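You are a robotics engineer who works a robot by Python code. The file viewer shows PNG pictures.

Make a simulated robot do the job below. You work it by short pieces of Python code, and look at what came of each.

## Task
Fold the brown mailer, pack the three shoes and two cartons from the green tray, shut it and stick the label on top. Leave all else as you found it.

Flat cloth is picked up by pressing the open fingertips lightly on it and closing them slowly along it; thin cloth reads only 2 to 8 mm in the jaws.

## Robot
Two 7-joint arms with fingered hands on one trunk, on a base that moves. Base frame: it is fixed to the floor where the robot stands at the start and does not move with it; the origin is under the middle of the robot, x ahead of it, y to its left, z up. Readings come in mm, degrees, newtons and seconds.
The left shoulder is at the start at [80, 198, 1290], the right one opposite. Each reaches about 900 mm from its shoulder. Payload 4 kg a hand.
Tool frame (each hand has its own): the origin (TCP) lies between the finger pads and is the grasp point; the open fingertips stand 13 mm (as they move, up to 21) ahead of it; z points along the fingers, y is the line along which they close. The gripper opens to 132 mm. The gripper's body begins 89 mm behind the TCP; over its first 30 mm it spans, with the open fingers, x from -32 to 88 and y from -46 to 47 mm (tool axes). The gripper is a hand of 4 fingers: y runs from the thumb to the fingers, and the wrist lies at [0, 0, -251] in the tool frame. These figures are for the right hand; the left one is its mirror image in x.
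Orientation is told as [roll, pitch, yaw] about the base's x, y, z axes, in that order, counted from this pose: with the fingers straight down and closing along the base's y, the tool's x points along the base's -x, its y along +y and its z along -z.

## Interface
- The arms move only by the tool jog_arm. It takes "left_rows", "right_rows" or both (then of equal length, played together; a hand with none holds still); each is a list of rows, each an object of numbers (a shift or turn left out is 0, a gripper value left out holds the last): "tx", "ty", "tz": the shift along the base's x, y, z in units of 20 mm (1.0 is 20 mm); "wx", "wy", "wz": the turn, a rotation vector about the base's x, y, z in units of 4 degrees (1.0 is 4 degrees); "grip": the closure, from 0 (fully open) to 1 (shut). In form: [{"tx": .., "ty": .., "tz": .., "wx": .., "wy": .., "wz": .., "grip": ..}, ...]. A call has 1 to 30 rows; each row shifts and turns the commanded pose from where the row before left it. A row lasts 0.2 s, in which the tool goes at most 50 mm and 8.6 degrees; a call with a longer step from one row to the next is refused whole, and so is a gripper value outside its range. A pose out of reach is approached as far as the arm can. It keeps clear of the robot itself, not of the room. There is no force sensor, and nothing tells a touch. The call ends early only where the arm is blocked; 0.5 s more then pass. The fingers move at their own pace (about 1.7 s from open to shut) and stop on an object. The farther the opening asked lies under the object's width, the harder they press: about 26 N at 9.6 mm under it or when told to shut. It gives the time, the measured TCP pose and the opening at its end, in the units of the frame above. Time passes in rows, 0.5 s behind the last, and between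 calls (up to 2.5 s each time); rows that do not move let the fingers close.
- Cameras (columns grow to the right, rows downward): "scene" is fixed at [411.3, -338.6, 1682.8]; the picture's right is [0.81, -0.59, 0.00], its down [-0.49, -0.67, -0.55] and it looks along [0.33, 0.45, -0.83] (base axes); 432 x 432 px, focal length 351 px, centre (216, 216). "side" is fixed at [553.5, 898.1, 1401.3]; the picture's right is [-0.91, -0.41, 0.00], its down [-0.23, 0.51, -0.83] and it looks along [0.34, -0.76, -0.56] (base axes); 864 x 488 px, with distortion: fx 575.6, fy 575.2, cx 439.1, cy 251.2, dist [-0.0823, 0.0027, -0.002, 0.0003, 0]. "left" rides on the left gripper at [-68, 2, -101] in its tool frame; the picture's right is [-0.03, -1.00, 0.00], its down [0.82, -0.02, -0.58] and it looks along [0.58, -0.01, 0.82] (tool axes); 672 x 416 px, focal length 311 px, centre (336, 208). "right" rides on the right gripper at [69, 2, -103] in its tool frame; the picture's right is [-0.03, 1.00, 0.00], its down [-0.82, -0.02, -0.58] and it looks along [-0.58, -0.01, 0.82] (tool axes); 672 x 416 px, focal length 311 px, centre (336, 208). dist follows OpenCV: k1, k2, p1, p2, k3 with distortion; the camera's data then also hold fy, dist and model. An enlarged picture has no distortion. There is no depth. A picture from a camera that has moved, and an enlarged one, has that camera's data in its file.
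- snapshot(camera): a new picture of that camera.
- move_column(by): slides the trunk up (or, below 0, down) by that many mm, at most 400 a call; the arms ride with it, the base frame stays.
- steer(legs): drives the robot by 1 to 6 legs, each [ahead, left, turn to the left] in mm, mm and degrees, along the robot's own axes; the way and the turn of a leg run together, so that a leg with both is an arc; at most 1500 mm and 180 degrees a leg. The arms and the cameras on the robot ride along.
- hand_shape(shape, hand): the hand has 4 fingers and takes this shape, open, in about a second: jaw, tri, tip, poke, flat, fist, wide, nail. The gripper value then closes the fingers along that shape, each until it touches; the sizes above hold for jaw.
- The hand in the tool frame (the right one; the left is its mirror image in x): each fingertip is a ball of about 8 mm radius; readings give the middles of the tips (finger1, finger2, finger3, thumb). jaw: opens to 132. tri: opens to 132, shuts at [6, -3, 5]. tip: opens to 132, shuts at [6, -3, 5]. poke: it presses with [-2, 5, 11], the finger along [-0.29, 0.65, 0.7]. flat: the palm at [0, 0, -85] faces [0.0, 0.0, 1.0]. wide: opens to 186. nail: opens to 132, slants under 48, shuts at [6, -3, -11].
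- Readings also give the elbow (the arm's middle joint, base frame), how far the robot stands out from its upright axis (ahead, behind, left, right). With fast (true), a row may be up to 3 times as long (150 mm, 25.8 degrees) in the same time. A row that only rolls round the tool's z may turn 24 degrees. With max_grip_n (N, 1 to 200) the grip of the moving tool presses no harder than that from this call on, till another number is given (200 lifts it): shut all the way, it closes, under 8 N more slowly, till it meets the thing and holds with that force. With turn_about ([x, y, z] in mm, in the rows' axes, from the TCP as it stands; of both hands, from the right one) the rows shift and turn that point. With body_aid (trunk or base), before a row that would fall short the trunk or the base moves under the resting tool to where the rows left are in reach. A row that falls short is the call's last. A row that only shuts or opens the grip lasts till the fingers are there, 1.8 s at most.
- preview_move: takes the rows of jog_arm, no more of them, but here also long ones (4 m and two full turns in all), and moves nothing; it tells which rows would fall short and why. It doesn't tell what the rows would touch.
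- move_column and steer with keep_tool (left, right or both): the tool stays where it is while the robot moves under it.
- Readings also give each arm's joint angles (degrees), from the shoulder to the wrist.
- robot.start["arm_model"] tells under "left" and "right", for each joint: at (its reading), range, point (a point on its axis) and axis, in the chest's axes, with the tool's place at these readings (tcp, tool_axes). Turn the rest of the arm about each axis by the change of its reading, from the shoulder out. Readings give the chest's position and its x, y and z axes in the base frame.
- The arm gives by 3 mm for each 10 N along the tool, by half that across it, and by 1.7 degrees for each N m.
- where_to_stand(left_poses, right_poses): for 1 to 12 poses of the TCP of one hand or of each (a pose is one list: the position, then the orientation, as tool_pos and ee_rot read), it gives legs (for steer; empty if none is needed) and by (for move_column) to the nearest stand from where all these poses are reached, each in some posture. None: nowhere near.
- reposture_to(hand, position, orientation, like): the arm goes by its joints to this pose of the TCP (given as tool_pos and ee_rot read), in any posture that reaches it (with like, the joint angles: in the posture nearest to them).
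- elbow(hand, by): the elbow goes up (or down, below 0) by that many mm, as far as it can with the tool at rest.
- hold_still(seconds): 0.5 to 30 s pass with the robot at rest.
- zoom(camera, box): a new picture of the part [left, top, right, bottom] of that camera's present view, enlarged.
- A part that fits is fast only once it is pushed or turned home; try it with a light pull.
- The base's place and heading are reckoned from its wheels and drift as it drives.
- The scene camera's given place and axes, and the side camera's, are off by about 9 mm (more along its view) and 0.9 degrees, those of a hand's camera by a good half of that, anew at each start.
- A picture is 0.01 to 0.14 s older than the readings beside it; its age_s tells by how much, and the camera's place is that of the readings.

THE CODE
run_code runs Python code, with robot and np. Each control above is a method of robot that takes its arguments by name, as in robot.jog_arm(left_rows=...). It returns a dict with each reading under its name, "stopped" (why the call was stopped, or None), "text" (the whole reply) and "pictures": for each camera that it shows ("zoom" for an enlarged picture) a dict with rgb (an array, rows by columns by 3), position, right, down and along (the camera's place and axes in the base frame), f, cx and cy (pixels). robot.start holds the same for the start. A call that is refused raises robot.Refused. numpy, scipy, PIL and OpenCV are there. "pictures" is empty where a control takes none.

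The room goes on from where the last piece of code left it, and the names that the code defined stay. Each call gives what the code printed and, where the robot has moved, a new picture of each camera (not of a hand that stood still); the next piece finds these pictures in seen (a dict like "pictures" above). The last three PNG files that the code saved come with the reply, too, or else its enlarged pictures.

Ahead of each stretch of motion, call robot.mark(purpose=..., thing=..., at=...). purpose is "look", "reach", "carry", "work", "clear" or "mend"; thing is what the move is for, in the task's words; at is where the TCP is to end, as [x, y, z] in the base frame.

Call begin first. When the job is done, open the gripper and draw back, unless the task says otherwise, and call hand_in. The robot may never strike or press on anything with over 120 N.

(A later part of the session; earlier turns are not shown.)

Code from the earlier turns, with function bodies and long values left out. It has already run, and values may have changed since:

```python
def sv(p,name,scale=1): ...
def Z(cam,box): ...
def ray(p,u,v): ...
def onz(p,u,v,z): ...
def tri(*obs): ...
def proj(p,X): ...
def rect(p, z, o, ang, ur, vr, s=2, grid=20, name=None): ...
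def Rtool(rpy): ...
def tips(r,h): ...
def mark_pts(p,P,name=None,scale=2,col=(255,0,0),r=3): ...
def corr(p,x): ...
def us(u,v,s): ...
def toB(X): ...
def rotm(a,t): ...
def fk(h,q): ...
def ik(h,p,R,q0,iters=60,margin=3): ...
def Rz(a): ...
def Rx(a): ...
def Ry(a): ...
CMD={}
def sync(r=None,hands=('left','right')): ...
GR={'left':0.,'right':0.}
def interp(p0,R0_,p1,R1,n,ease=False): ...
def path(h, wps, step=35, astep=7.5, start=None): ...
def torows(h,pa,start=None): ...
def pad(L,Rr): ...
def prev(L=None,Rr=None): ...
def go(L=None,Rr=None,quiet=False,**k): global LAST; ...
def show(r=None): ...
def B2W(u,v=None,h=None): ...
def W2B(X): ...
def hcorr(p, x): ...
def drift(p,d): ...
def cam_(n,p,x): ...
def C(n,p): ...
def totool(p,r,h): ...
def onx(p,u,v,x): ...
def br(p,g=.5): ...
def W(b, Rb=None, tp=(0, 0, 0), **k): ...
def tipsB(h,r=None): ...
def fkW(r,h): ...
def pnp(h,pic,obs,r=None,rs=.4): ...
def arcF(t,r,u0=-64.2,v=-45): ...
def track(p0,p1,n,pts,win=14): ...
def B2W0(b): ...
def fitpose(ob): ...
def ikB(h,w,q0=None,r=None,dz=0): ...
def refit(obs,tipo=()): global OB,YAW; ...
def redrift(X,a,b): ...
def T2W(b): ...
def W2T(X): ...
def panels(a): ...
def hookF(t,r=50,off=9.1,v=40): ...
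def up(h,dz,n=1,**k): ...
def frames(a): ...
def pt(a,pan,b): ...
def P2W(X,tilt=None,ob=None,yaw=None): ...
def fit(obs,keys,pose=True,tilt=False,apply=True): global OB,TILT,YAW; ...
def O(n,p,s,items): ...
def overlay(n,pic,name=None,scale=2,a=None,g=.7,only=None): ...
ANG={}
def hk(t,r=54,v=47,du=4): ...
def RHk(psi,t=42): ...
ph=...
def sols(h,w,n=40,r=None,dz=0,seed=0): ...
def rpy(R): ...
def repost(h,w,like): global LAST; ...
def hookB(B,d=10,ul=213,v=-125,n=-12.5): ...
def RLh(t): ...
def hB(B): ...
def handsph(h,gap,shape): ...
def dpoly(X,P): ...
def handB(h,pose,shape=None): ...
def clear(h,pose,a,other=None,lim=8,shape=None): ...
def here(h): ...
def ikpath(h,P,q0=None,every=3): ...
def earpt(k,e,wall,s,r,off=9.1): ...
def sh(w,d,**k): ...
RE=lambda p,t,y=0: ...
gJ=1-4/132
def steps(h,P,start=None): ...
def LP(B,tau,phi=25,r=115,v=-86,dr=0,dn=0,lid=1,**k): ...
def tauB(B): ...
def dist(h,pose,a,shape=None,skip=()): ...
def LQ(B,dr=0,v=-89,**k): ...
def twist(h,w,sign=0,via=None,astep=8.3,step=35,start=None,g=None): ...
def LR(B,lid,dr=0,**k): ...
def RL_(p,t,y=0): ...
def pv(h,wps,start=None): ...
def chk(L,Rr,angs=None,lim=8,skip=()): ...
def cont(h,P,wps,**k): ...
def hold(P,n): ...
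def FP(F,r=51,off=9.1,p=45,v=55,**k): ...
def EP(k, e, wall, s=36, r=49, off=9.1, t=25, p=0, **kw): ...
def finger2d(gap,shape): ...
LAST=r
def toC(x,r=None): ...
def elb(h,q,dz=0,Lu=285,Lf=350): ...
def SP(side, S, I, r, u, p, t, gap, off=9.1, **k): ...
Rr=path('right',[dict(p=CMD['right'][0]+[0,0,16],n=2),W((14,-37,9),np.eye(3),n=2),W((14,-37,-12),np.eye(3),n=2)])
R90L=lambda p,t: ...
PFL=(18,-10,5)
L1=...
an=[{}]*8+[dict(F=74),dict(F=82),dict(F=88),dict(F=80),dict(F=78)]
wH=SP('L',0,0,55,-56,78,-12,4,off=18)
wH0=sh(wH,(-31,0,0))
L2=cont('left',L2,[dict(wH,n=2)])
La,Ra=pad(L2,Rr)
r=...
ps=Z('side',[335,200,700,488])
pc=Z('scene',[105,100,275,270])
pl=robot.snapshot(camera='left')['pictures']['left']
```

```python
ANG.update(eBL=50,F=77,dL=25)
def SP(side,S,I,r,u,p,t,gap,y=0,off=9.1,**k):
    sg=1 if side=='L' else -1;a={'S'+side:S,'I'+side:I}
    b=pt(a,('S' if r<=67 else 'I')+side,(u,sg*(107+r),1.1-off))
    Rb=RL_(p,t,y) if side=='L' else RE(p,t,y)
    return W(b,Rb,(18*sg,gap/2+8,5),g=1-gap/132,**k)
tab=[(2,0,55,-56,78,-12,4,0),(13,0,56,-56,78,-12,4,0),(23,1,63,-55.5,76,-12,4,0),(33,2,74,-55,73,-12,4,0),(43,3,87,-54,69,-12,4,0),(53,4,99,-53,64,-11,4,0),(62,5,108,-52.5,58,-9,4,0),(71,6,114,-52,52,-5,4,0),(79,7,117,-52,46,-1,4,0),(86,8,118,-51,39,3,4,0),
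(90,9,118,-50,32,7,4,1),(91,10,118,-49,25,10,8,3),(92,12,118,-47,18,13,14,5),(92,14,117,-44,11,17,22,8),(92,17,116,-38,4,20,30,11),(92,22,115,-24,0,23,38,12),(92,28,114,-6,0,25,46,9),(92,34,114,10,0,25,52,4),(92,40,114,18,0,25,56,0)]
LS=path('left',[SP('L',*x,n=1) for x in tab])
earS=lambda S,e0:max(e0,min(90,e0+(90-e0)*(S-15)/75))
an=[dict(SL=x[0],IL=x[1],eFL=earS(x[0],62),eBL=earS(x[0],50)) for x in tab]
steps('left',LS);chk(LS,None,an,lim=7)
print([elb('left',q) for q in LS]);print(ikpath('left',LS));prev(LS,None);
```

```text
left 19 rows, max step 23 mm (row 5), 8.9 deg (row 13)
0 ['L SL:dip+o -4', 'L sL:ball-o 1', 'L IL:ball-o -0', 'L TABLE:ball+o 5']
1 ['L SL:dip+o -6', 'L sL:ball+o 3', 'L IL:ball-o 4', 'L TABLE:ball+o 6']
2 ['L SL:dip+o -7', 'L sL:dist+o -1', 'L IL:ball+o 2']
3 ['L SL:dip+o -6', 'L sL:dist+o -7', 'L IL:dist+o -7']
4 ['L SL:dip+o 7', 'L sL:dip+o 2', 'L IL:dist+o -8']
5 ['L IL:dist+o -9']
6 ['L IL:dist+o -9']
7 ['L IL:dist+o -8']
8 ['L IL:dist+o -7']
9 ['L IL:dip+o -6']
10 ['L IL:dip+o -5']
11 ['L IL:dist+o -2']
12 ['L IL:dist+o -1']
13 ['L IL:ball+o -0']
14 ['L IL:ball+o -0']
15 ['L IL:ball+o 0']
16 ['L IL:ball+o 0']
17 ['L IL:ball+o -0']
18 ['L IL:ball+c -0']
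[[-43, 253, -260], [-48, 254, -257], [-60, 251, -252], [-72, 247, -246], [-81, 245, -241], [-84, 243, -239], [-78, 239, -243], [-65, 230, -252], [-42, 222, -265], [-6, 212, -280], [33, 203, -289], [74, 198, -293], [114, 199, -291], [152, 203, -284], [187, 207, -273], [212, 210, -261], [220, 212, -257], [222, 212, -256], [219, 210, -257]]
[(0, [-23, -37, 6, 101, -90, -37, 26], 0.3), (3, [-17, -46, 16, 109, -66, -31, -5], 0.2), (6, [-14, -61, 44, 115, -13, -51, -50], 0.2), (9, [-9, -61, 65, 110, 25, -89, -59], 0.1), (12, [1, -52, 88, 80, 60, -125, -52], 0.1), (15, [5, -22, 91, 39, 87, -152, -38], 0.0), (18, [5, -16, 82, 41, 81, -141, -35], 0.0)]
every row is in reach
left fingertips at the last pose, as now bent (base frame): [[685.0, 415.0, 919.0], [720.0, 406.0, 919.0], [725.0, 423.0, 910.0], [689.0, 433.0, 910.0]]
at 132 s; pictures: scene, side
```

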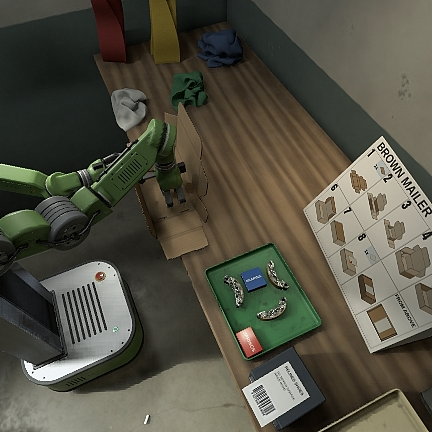

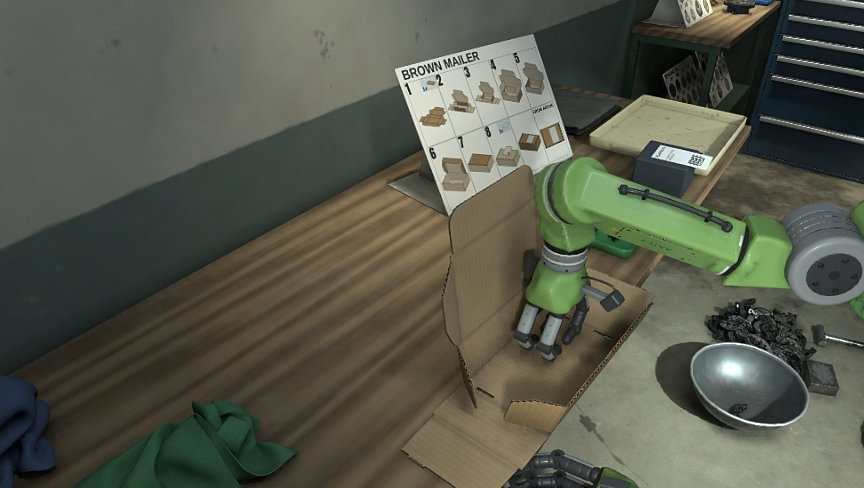

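```python
tab=[(0,0,55,-55,78,-12,12,0),(8,0,55,-55,78,-12,26,0),(16,0,56,-54.5,78,-12,40,0),(24,1,60,-54,77,-12,54,0),(32,2,68,-53.5,75,-12,68,0),(41,3,80,-53,72,-12,82,0),(51,4,93,-51,67,-12,88,0),(61,5,104,-50,61,-10,88,0),(70,6,112,-49,54,-7,88,0),(79,7,116,-48,47,-3,88,0),(86,8,117,-47,39.5,0,86,0),
(90,9,117,-46,32,3,82,1),(91,10,117,-45,25,6,76,3),(92,12,117,-44,18,9,70,5),(92,14,116,-42,11,13,64,7),(92,17,116,-37,4,17,58,10),(92,22,115,-24,0,21,56,11),(92,28,114,-6,0,24,56,9),(92,34,114,10,0,25,56,4),(92,40,114,18,0,25,56,0)]
LS=path('left',[SP('L',*x,n=1) for x in tab])
an=[dict(SL=x[0],IL=x[1],eFL=earS(x[0],62),eBL=earS(x[0],50)) for x in tab]
ok=steps('left',LS);chk(LS,None,an,lim=7)
print([elb('left',q) for q in LS]);print(ikpath('left',LS));r=prev(LS,None)
print([W2B(q[0]).round().tolist() for q in LS])
```

```text
left 20 rows, max step 24 mm (row 6), 8.8 deg (row 15)
0 ['L SL:dip+o -4', 'L sL:ball+o 4', 'L IL:ball-o -1', 'L TABLE:ball+o 4']
1 ['L SL:dip+o -5', 'L sL:ball+o 4', 'L IL:ball-o 4', 'L TABLE:ball+o 4']
2 ['L SL:dip+o -6', 'L sL:ball+o 3', 'L TABLE:ball+o 6']
3 ['L SL:dip+o -6', 'L sL:dist+o -0', 'L IL:ball+o 4']
4 ['L SL:dip+o -6', 'L sL:dist+o -5', 'L IL:dist+o -3']
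5 ['L SL:dip+o 6', 'L sL:dist+o 1', 'L IL:dist+o -5']
6 ['L IL:dist+o -5']
7 ['L IL:dist+o -5']
8 ['L IL:dip+o -5']
9 ['L IL:dip+o -4']
10 ['L IL:dip+o -2']
11 ['L IL:ball+o -0']
12 ['L IL:ball+o -0']
13 ['L IL:ball+o -0']
14 ['L IL:ball+o -0']
15 ['L IL:ball+o -0']
16 ['L IL:ball+o 0']
17 ['L IL:ball+o 0']
18 ['L IL:ball+o -0']
19 ['L IL:ball+c -0']
[[-44, 249, -260], [-53, 244, -257], [-62, 237, -254], [-72, 227, -249], [-83, 212, -243], [-93, 197, -237], [-98, 196, -233], [-95, 196, -235], [-78, 197, -247], [-48, 198, -264], [-8, 200, -280], [37, 198, -290], [79, 198, -293], [118, 200, -291], [152, 204, -284], [187, 207, -273], [211, 210, -262], [220, 213, -257], [222, 212, -256], [219, 210, -257]]
[(0, [-22, -37, 6, 101, -92, -36, 26], 0.0), (3, [-10, -42, 9, 107, -92, -22, 16], 0.1), (6, [1, -63, 41, 107, -20, -23, -61], 0.2), (9, [1, -62, 56, 115, 20, -73, -72], 0.1), (12, [2, -54, 80, 91, 47, -114, -59], 0.1), (15, [5, -32, 92, 52, 79, -148, -41], 0.1), (18, [6, -16, 85, 38, 83, -144, -38], 0.0), (19, [5, -16, 84, 40, 80, -140, -36], 0.0)]
every row is in reach
left fingertips at the last pose, as now bent (base frame): [[685.0, 415.0, 919.0], [720.0, 406.0, 919.0], [725.0, 423.0, 910.0], [689.0, 433.0, 910.0]]
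[[-66.0, 175.0, -24.0], [-68.0, 182.0, -16.0], [-69.0, 190.0, -8.0], [-70.0, 199.0, 2.0], [-71.0, 210.0, 16.0], [-73.0, 220.0, 35.0], [-72.0, 221.0, 59.0], [-71.0, 213.0, 81.0], [-69.0, 201.0, 98.0], [-66.0, 184.0, 107.0], [-64.0, 168.0, 111.0], [-62.0, 158.0, 111.0], [-59.0, 152.0, 111.0], [-57.0, 146.0, 112.0], [-54.0, 142.0, 110.0], [-48.0, 137.0, 110.0], [-35.0, 132.0, 107.0], [-18.0, 126.0, 103.0], [-6.0, 120.0, 101.0], [-0.0, 115.0, 99.0]]
at 132 s; pictures: scene, side
```

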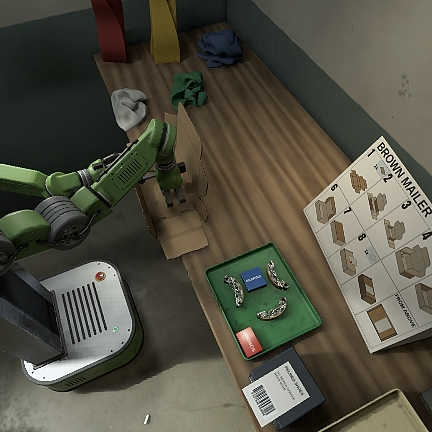

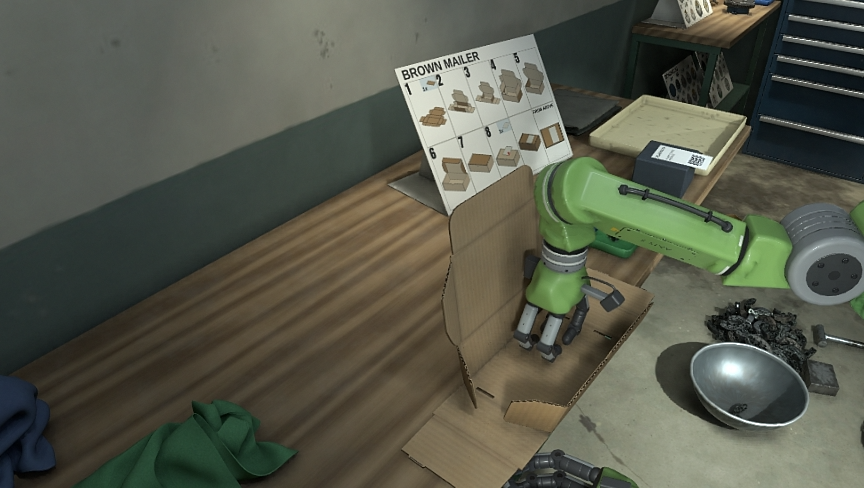

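```python
tab=[(0,0,55,-55,78,-13,12,0),(8,0,55,-55,78,-14,26,0),(16,0,55,-54.5,78,-15,40,0),(24,1,57,-54,77,-16,54,0),(32,2,61,-54,75,-17,68,0),(41,3,70,-54,72,-17,80,0),(51,4,82,-52.5,67,-17,84,0),(61,5,95,-51,61,-15,84,0),(70,6,106,-50,54,-12,84,0),(79,7,114,-49,47,-8,84,0),(86,8,117,-48,40,-4,83,0),
(90,9,117,-47,33,0,80,0),(91,10,117,-46,26,4,76,2),(92,12,117,-44,19,8,70,4),(92,14,116,-42,12,12,64,6),(92,17,116,-37,6,16,58,9),(92,22,115,-24,1,20,56,11),(92,28,114,-6,0,24,56,9),(92,34,114,10,0,25,56,4),(92,40,114,18,0,25,56,0)]
LS=path('left',[SP('L',*x,n=1) for x in tab])
an=[dict(SL=x[0],IL=x[1],eFL=earS(x[0],62),eBL=earS(x[0],50)) for x in tab]
ok=steps('left',LS);chk(LS,None,an,lim=7,skip=('L IL','L sL','L SL'))
print([elb('left',q) for q in LS]);print(ikpath('left',LS));r=prev(LS,None)
if ok and 'every row is in reach' in r['text'] and min(e[1] for e in [elb('left',q) for q in LS] if e[0]<20)>=203:
    robot.mark(purpose='work',thing='left side wall of the brown mailer',at=LS[-1][0].tolist())
    r=go(LS[:7],None);ANG.update(an[6])
    ps=Z('side',[335,200,700,488]); overlay('side',ps,'a.png',1.5)
    pc=Z('scene',[105,100,275,270]); overlay('scene',pc,'b.png',2.5)
    pl=robot.snapshot(camera='left')['pictures']['left'];overlay('left',pl,'c.png',2);print(tipsB('left'))
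```

```text
left 20 rows, max step 24 mm (row 7), 8.8 deg (row 12)
0 ['L TABLE:ball+o 4']
1 ['L TABLE:ball+o 4']
2 ['L TABLE:ball+o 6']
[[-41, 252, -261], [-47, 252, -259], [-52, 252, -256], [-59, 251, -252], [-68, 250, -247], [-82, 242, -240], [-89, 240, -236], [-89, 233, -237], [-76, 225, -246], [-49, 217, -263], [-11, 209, -278], [29, 202, -288], [71, 198, -293], [111, 199, -291], [147, 202, -285], [178, 206, -276], [208, 209, -263], [220, 213, -257], [222, 212, -256], [219, 210, -257]]
[(0, [-24, -36, 6, 101, -89, -39, 26], 0.0), (3, [-20, -41, 9, 106, -82, -38, 16], 0.0), (6, [-13, -54, 26, 114, -43, -39, -27], 0.2), (9, [-8, -61, 54, 116, 8, -75, -60], 0.2), (12, [0, -54, 77, 95, 44, -114, -57], 0.1), (15, [5, -35, 92, 56, 75, -144, -44], 0.0), (18, [6, -16, 86, 37, 82, -143, -39], 0.0), (19, [5, -17, 85, 39, 80, -139, -37], 0.0)]
every row is in reach
left fingertips at the last pose, as now bent (base frame): [[685.0, 415.0, 919.0], [720.0, 406.0, 919.0], [725.0, 423.0, 911.0], [689.0, 433.0, 911.0]]
at 132 s; pictures: scene, side
```

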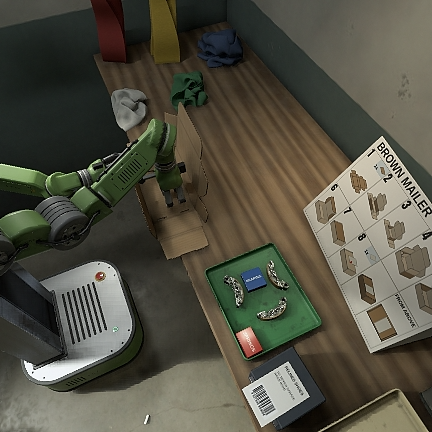

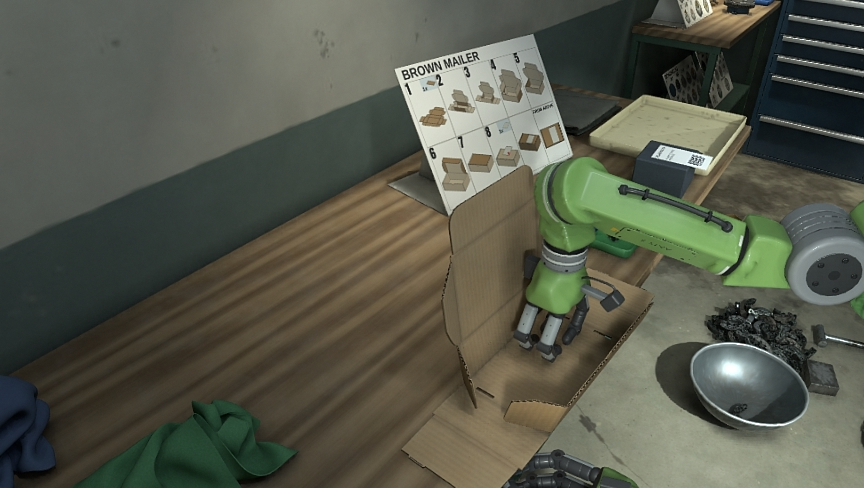

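```python
assert steps('left',LS[:7])
robot.mark(purpose='work',thing='left side wall of the brown mailer',at=LS[6][0].tolist())
r=go(LS[:7],None);ANG.update(an[6])
def look(h='left'):
    global ps,pc,ph
    ps=Z('side',[335,200,700,488]); overlay('side',ps,'a.png',1.5)
    pc=Z('scene',[105,100,275,270]); overlay('scene',pc,'b.png',2.5)
    ph=robot.snapshot(camera=h)['pictures'][h];overlay(h,ph,'c.png',2);print(tipsB(h))
look()
```

```text
left 7 rows, max step 22 mm (row 6), 5.0 deg (row 6)
left B [-77.3 214.7  53.8] err [0.9 3.  2.5] aerr 0.3 gap 80.9 q [-13, -52, 23, 117, -42, -39, -29]
right B [ 15.3 -36.6   0.6] err [ 1.4  0.1 12.6] aerr 0.8 gap 14.6 q [-22, 0, 48, 56, 48, -131, -17]
t 133.6 chest z 1280.6
[[-66.7 172.2  29.7]
 [-52.  164.6  62.9]
 [-77.8 261.1  73.1]
 [-93.1 261.9  39.5]]
at 134 s; pictures: scene, left, side, a.png, b.png, c.png
```

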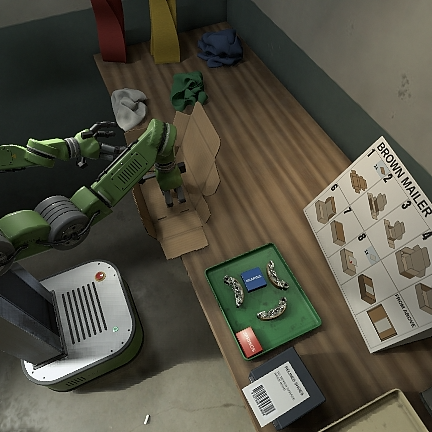

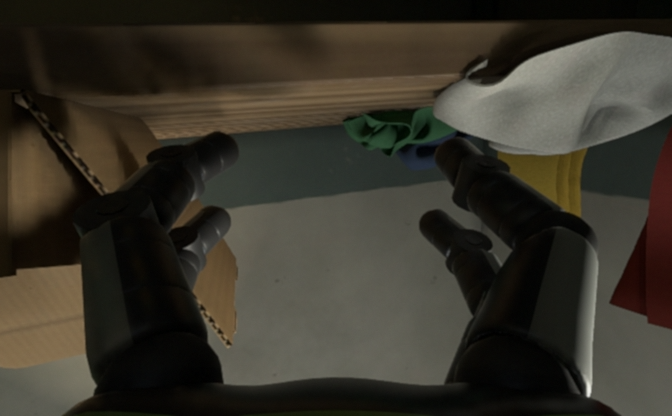

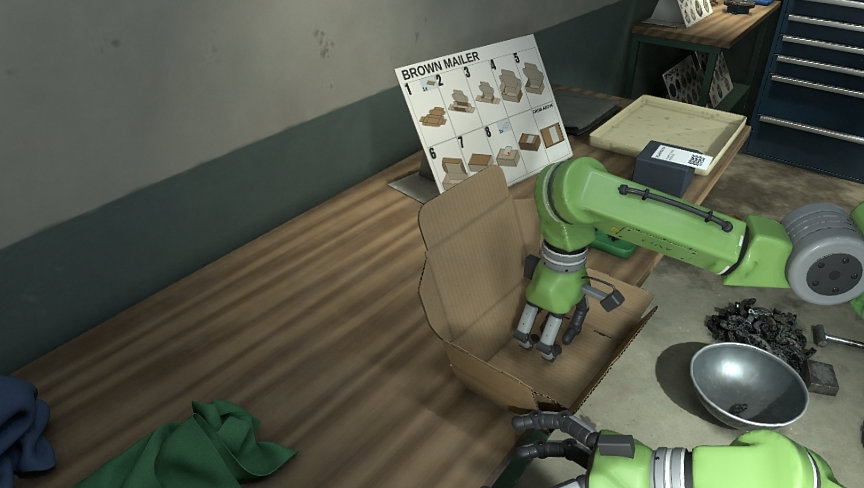

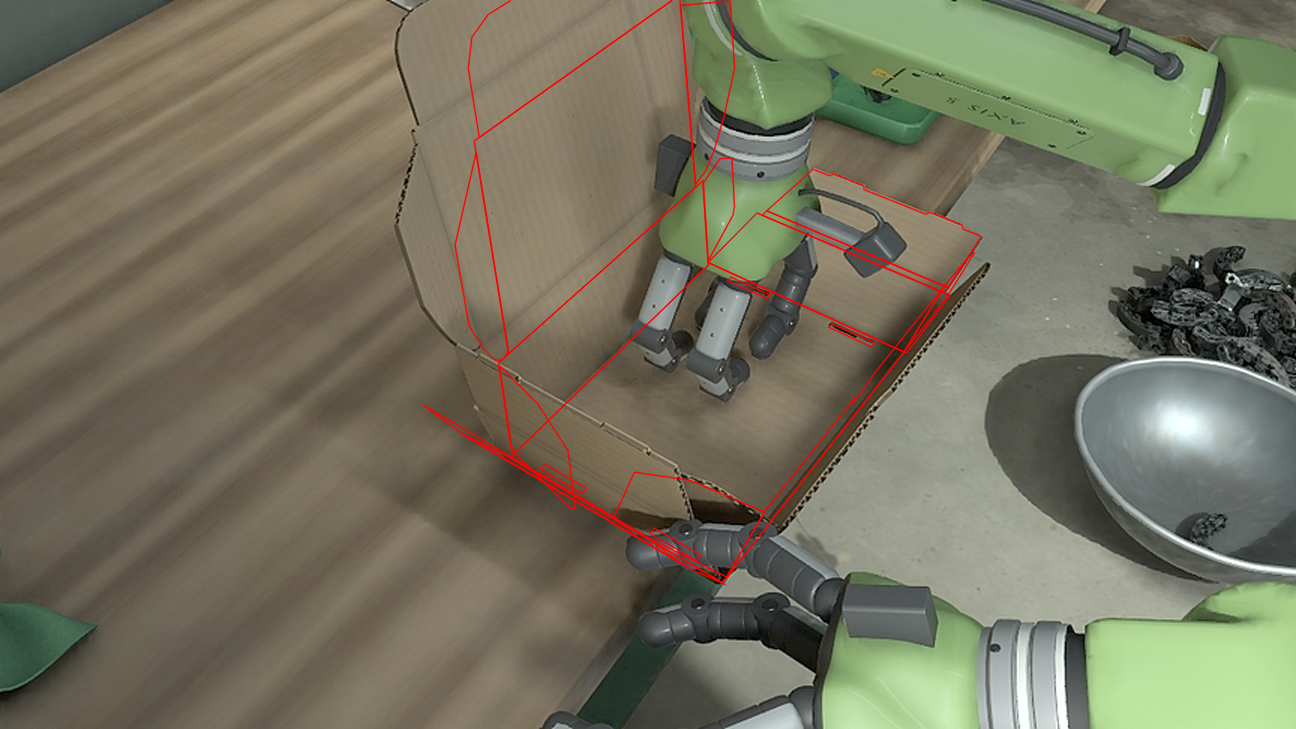

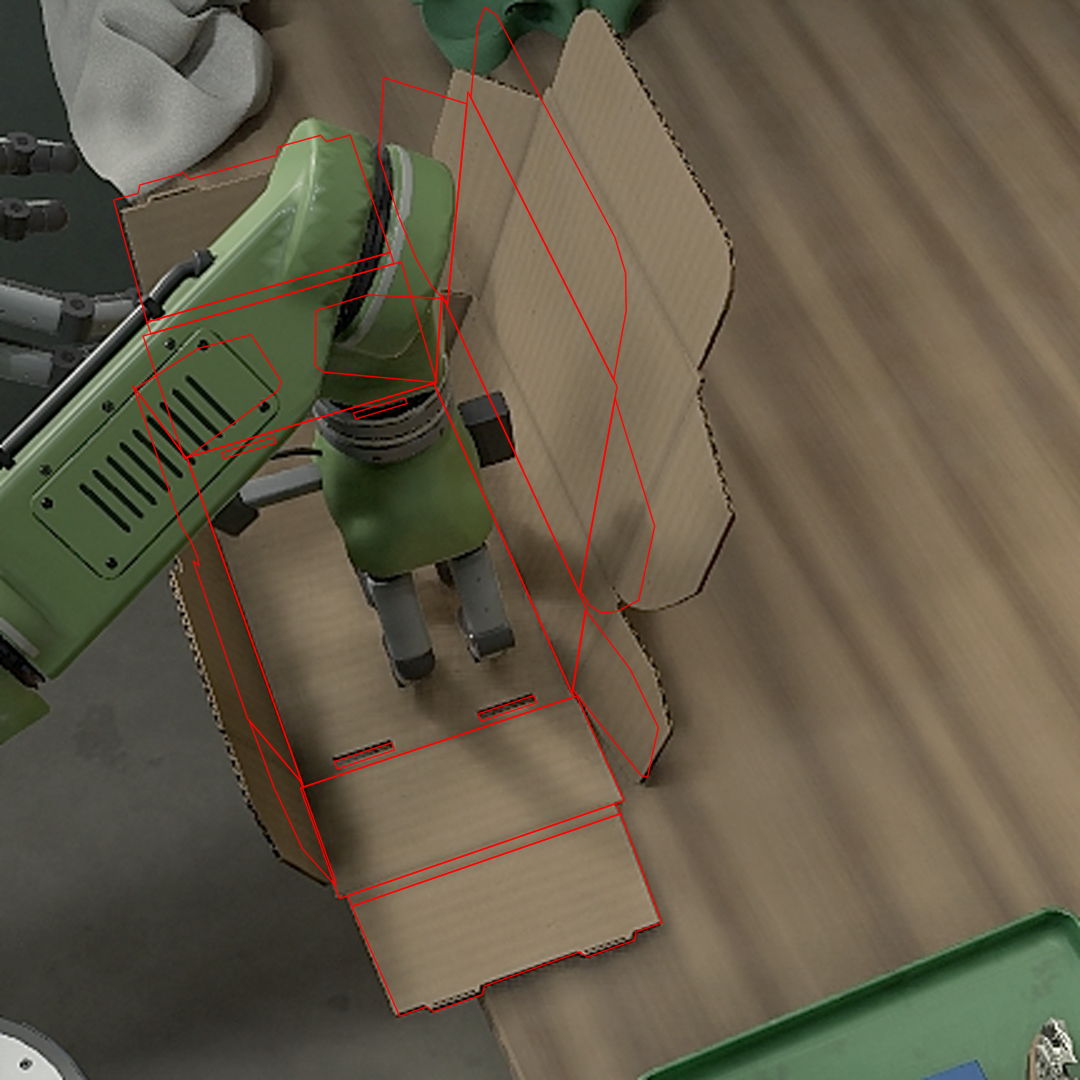

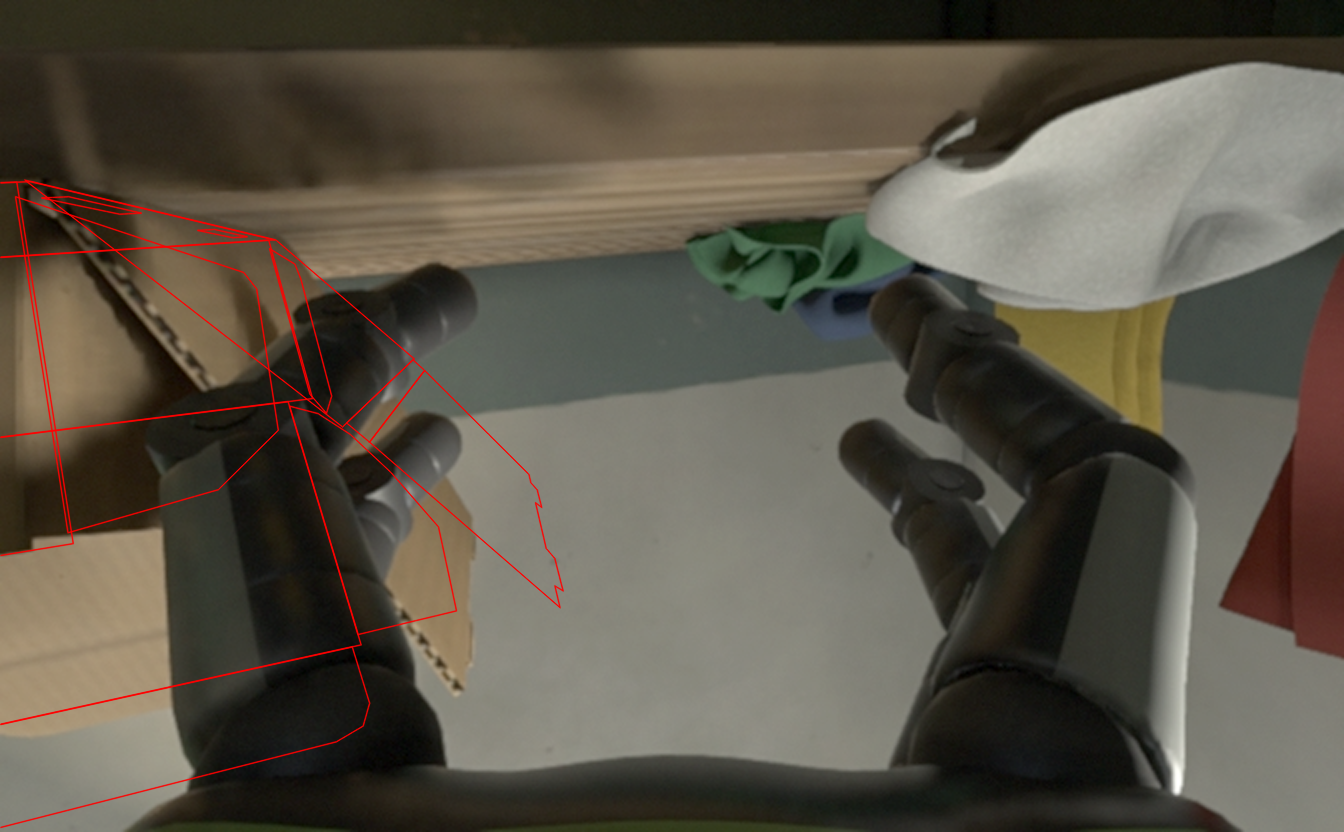

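```python
def toolpt(h,pic,uv,s,x):
    c=C(h,pic);R=Rtool(LAST[h+'_ee_rot']);p=np.array(LAST[h+'_tool_pos']);a,b=us(*uv,s)
    d=R.T@(c['along']+c['right']*(a-c['cx'])/c['f']+c['down']*(b-c['cy'])/c['f']);o=R.T@(c['position']-p);return o+d*(x-o[0])/d[0]
print('ball',toolpt('left',ph,(445,297),2,-18),toolpt('left',ph,(903,308),2,-18),'dip',toolpt('left',ph,(345,305),2,-28),toolpt('left',ph,(972,327),2,-28),'pip',toolpt('left',ph,(222,412),2,-28),LAST['left_fingertips'])
ob=O('scene',pc,2.5,[('base','slotRf',(363,752)),('base','slotRb',(507,705)),('IR','Rin_f',(398,1016)),('IR','Rin_b',(660,923)),('dR','lidR',(734,515)),('eBR','earRb',(671,726)),('eFR','earRf',(277,856)),('T',(257.5,-92),(699,371)),('dL','lidL',(455,70)),('IL','Lin_f',(122,211)),('F',(-129,-11),(183,605))])
ob+=O('side',ps,1.5,[('IR','Rin_f',(981,235)),('eFR','earRf',(989,264)),('T',(257.5,92),(415,130)),('IL','Lin_f',(679,470)),('IL','Lin_b',(456,346)),('F',(-129,105),(782,530)),('dL','lidL',(397,224))])
ob+=O('left',ph,2,[('IL','Lin_f',(461,692)),('F',(-129,105),(33,538))])
ANG.update(B=63,F=62,SL=62);fit(ob,['F','B','lid','dL','SL','IL'])
overlay('side',ps,'a.png',1.5);
```

```text
ball [-18.   49.7  12.7] [-18.  -51.1  13. ] dip [-28.   57.4 -13.7] [-28.  -51.7 -16.2] pip [-28.   59.3 -46.7] [[-18.1, 46.2, 5.9], [18.2, 53.7, 4.4], [17.6, -46.8, 5.8], [-19.3, -47.8, 5.0]]
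T [36.6 -2.8] yaw-T -2.7 tilt [-0. -0. -0.] {'F': 64.6, 'B': 68.7, 'lid': -2.6, 'dL': 26.7, 'SL': 67.1, 'IL': -0.2}
res [ 0.3  0.5  1.4  1.   1.4  0.9  2.1  1.6  2.   0.9 17.2  1.1  1.6  0.9  1.5  0.8  1.   0.7  1.3  1.4]
at 134 s; pictures: a.png
```

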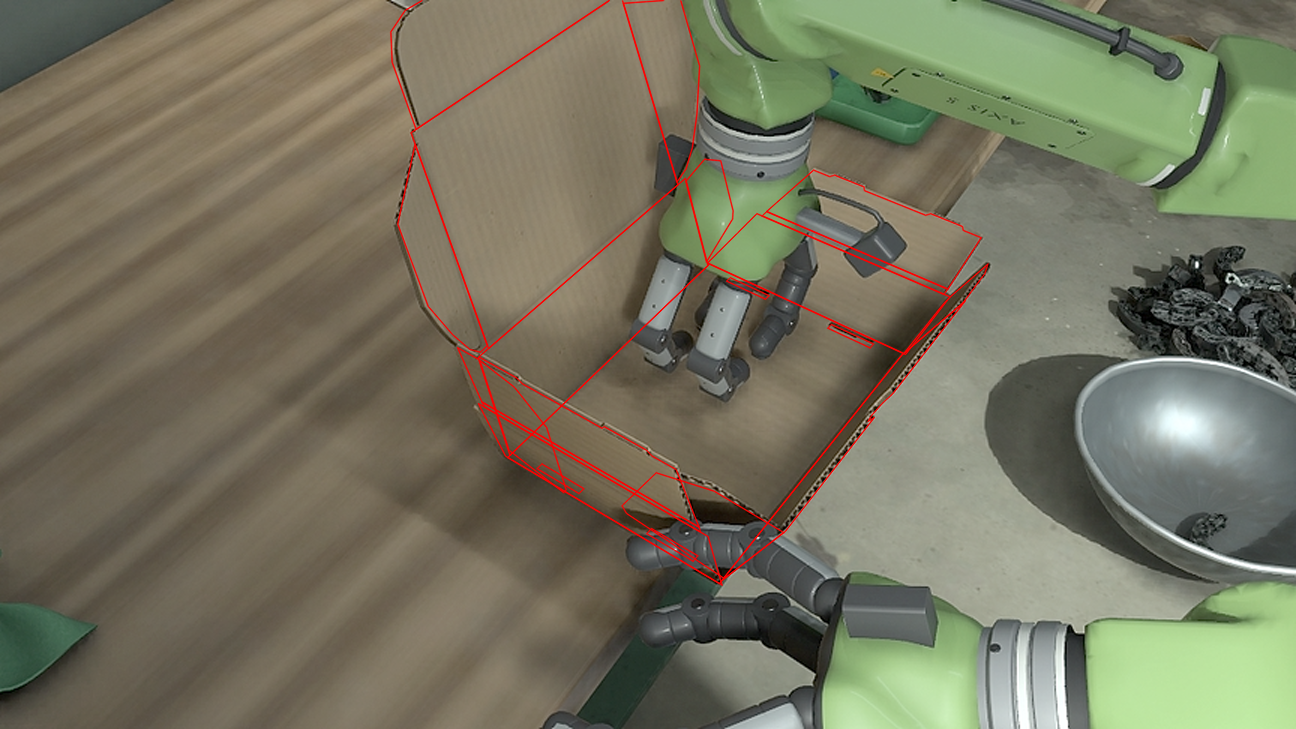

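```python
ANG.update(eFL=76,eBL=72)
tab=[(60,2,96,-51,61,-15,84,0),(69,4,107,-50,54,-12,84,0),(77,5,114,-49,47,-8,82,0),(84,6,117,-48,40,-4,78,0),
(88,8,117,-47,33,0,72,0),(90,10,117,-46,26.5,4,64,1.5),(90,13,117,-44,20,8,56,3.5),(90,16,116,-42,13.5,12,48,5.5),(90,20,116,-37,7.5,16,40,8.5),(90,26,115,-24,2,20,33,10.5),(90,34,114,-6,0,23,27,9),(90,44,114,10,0,24,22,4),(90,55,114,18,0,23,21,0),(90,66,114,18,0,22,21,0)]
LS=path('left',[SP('L',*x,n=1) for x in tab])
an=[dict(SL=x[0],IL=x[1],eFL=min(90,x[0]+8),eBL=min(90,x[0]+6)) for x in tab]
ok=steps('left',LS);chk(LS,None,an,lim=7)
print([elb('left',q) for q in LS]);r=prev(LS,None)
X,r_,nm=handB('left',LS[-1]);Fi=np.linalg.inv(frames(dict(SL=90,IL=66))['IL'])
print([(n,(Fi@np.r_[x,1])[:3].round(1).tolist()) for x,n in zip(X,nm) if 'ball' in n])
```

```text
left 14 rows, max step 23 mm (row 1), 8.3 deg (row 6)
0 ['L IL:dist+o -6']
1 ['L IL:dist+o -5']
2 ['L IL:dip+o -6']
3 ['L IL:dip+o -5']
4 ['L IL:dip+o -2']
5 ['L IL:dist+o -0']
6 ['L IL:ball+o -0']
7 ['L IL:ball+o -0']
8 ['L IL:ball+o -0']
9 ['L IL:ball+o 0']
10 ['L IL:ball+o 0']
11 ['L IL:ball+o 0']
12 ['L IL:ball+c -0']
13 ['L sL:ball-c 3', 'L IL:ball+c -0']
[[-91, 227, -236], [-77, 220, -246], [-49, 212, -263], [-11, 206, -279], [30, 201, -289], [69, 198, -293], [107, 199, -292], [141, 201, -287], [173, 204, -278], [205, 206, -265], [221, 207, -257], [223, 205, -256], [221, 201, -257], [218, 197, -258]]
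every row is in reach
left fingertips at the last pose, as now bent (base frame): [[669.0, 354.0, 928.0], [702.0, 336.0, 933.0], [728.0, 431.0, 891.0], [693.0, 442.0, 892.0]]
[('ball+c', [-18.0, 221.0, -8.0]), ('ball-c', [-18.0, 184.0, -9.3]), ('ball+o', [18.0, 221.0, -8.0]), ('ball-o', [18.0, 184.0, -9.3])]
at 134 s; pictures: scene, side
```

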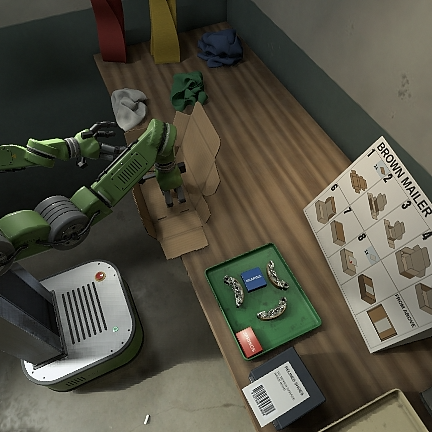

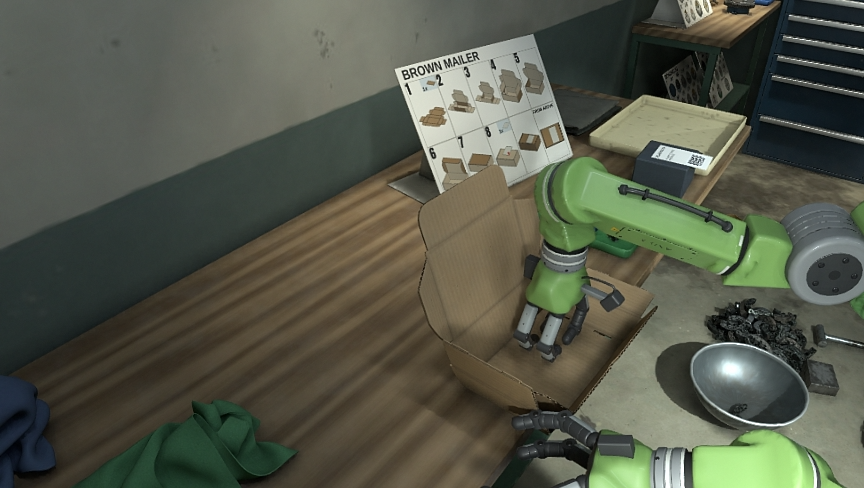

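```python
robot.mark(purpose='work',thing='left side wall of the brown mailer',at=LS[12][0].tolist())
r=go(LS[:13],None);ANG.update(an[12]);look()
pr=robot.snapshot(camera='right')['pictures']['right']
```

```text
left B [  0.2  94.2 101.9] err [0.7 1.6 1.4] aerr 0.2 gap 16.1 q [2, -18, 88, 37, 76, -137, -36]
right B [ 15.1 -37.3   0.4] err [ 1.6  0.3 12.4] aerr 0.8 gap 14.1 q [-22, 0, 48, 56, 48, -131, -17]
t 136.9 chest z 1280.1
[[-18.   89.1 103.4]
 [ 18.5  88.2 104.9]
 [ 17.9 101.  100. ]
 [-18.1 101.3  98.1]]
at 137 s; pictures: scene, left, side, a.png, b.png, c.png
```

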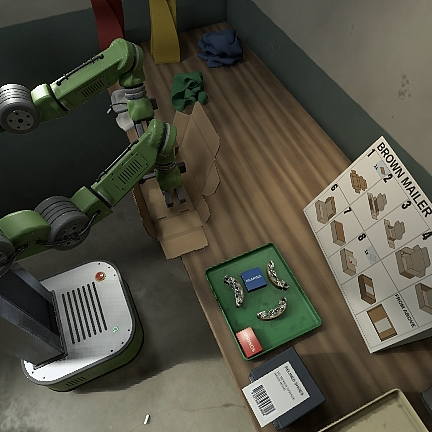

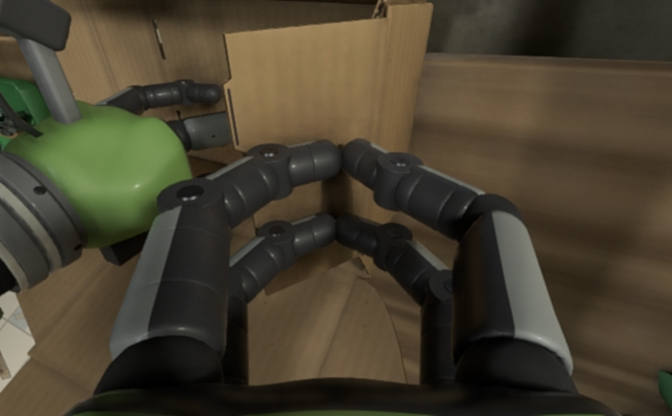

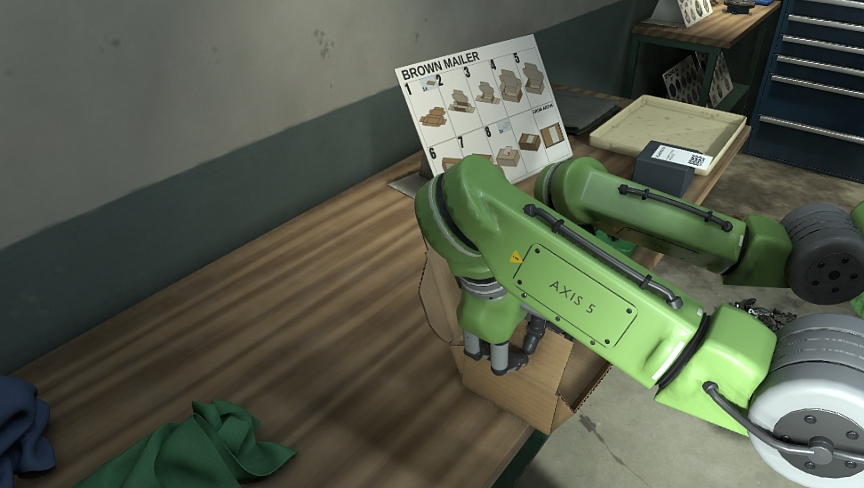

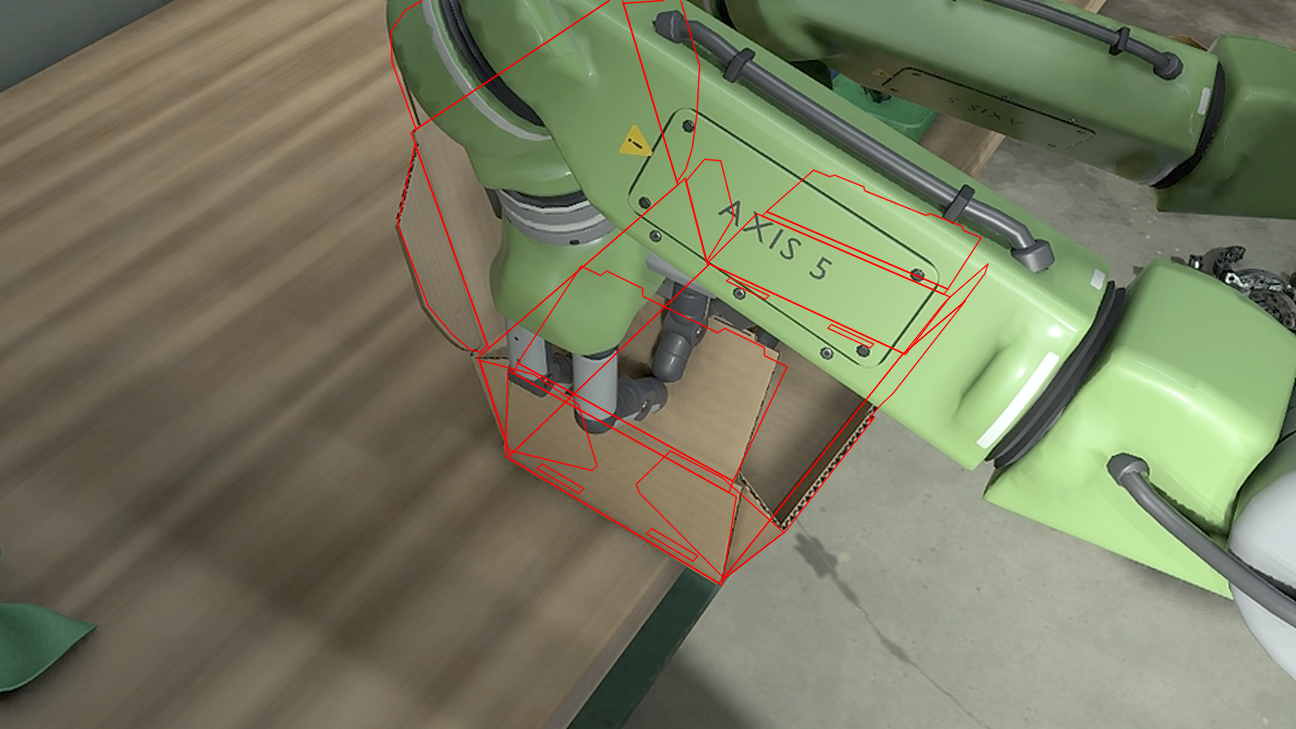

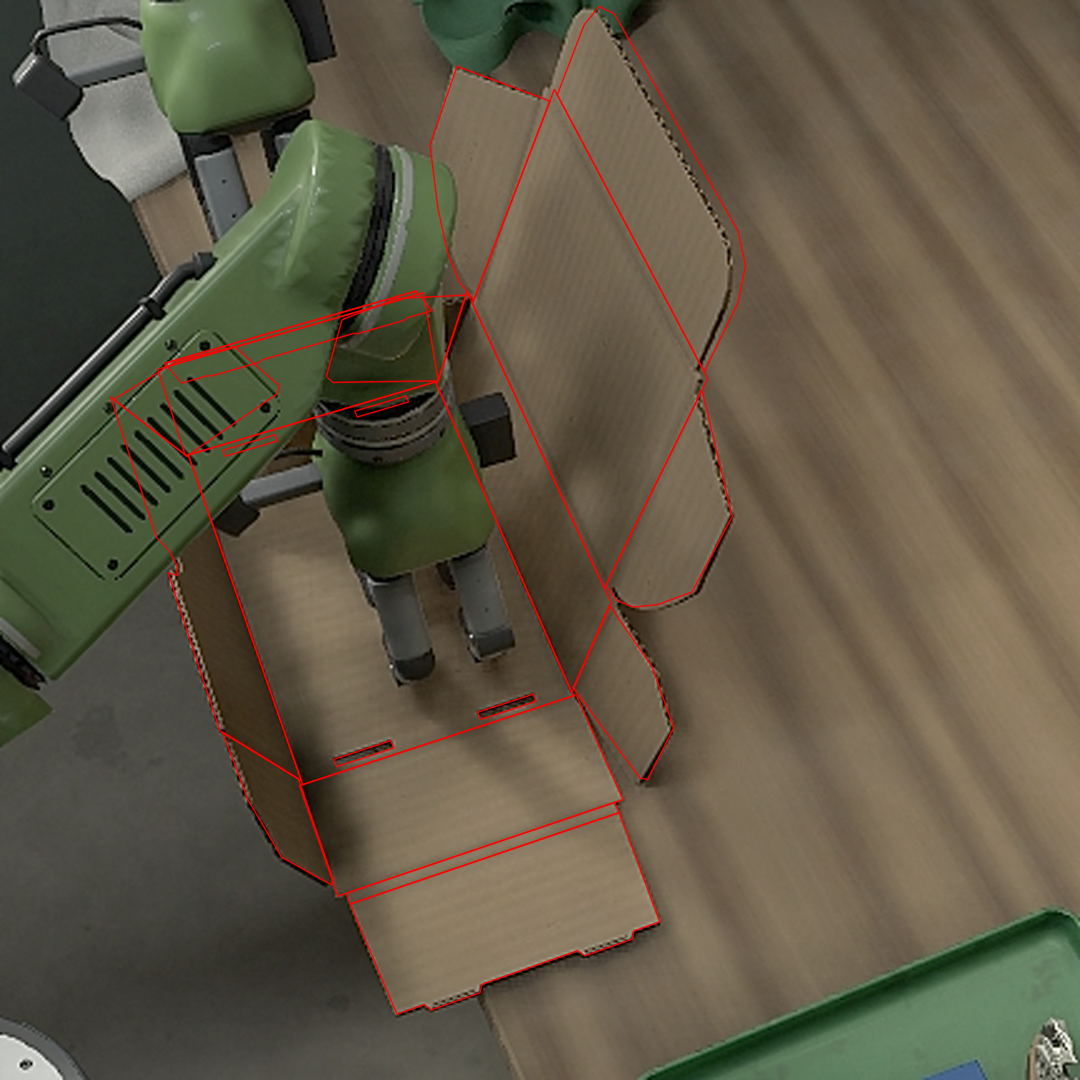

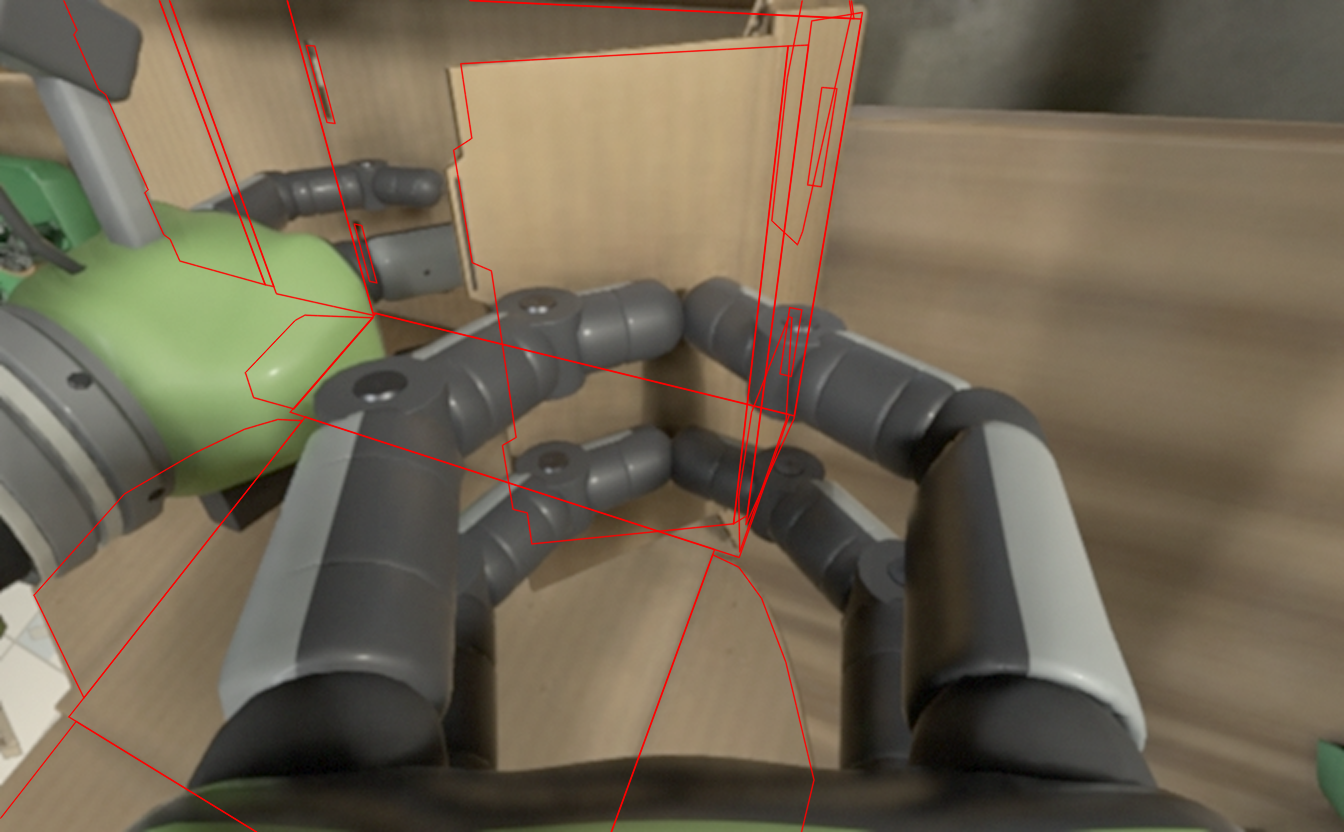

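```python
print(LAST['left_fingertips'],GR['left'])
ob=O('side',ps,1.5,[('IL','Lin_f',(777,355)),('SL',(-67.5,171),(738,490)),('F',(-129,105),(782,528))])
ob+=O('left',ph,2,[('IL','Lin_f',(449,70)),('IL','Lin_b',(532,590)),('SL',(-67.5,171),(806,10))])
fit(ob,['SL','IL','F'],pose=False)
overlay('left',ph,'a.png',2,only=['SL','sL','IL','eFL','eBL'])
pz=Z('side',[500,330,620,440]);overlay('side',pz,'b.png',1.5,only=['SL','sL','IL','F','eFL']);sv(br(pz),'c.png',1.5)
Fi=np.linalg.inv(frames(ANG)['IL']);print([(Fi@np.r_[x,1])[:3].round(1).tolist() for x in tipsB('left')])
```

```text
[[-18.2, 5.3, 0.5], [18.3, 6.7, -0.4], [17.7, -7.0, -0.9], [-18.4, -8.0, 0.6]] 0.8409090909090909
T [36.6 -2.8] yaw-T -2.7 tilt [0. 0. 0.] {'SL': 92.8, 'IL': 34.8, 'F': 65.7}
res [1.9 1.2 0.1 1.8 1.  3.8]
[[-18.0, 210.7, -8.8], [18.5, 212.4, -9.0], [17.9, 200.8, -16.2], [-18.1, 199.1, -15.3]]
at 137 s; pictures: a.png, b.png, c.png
```

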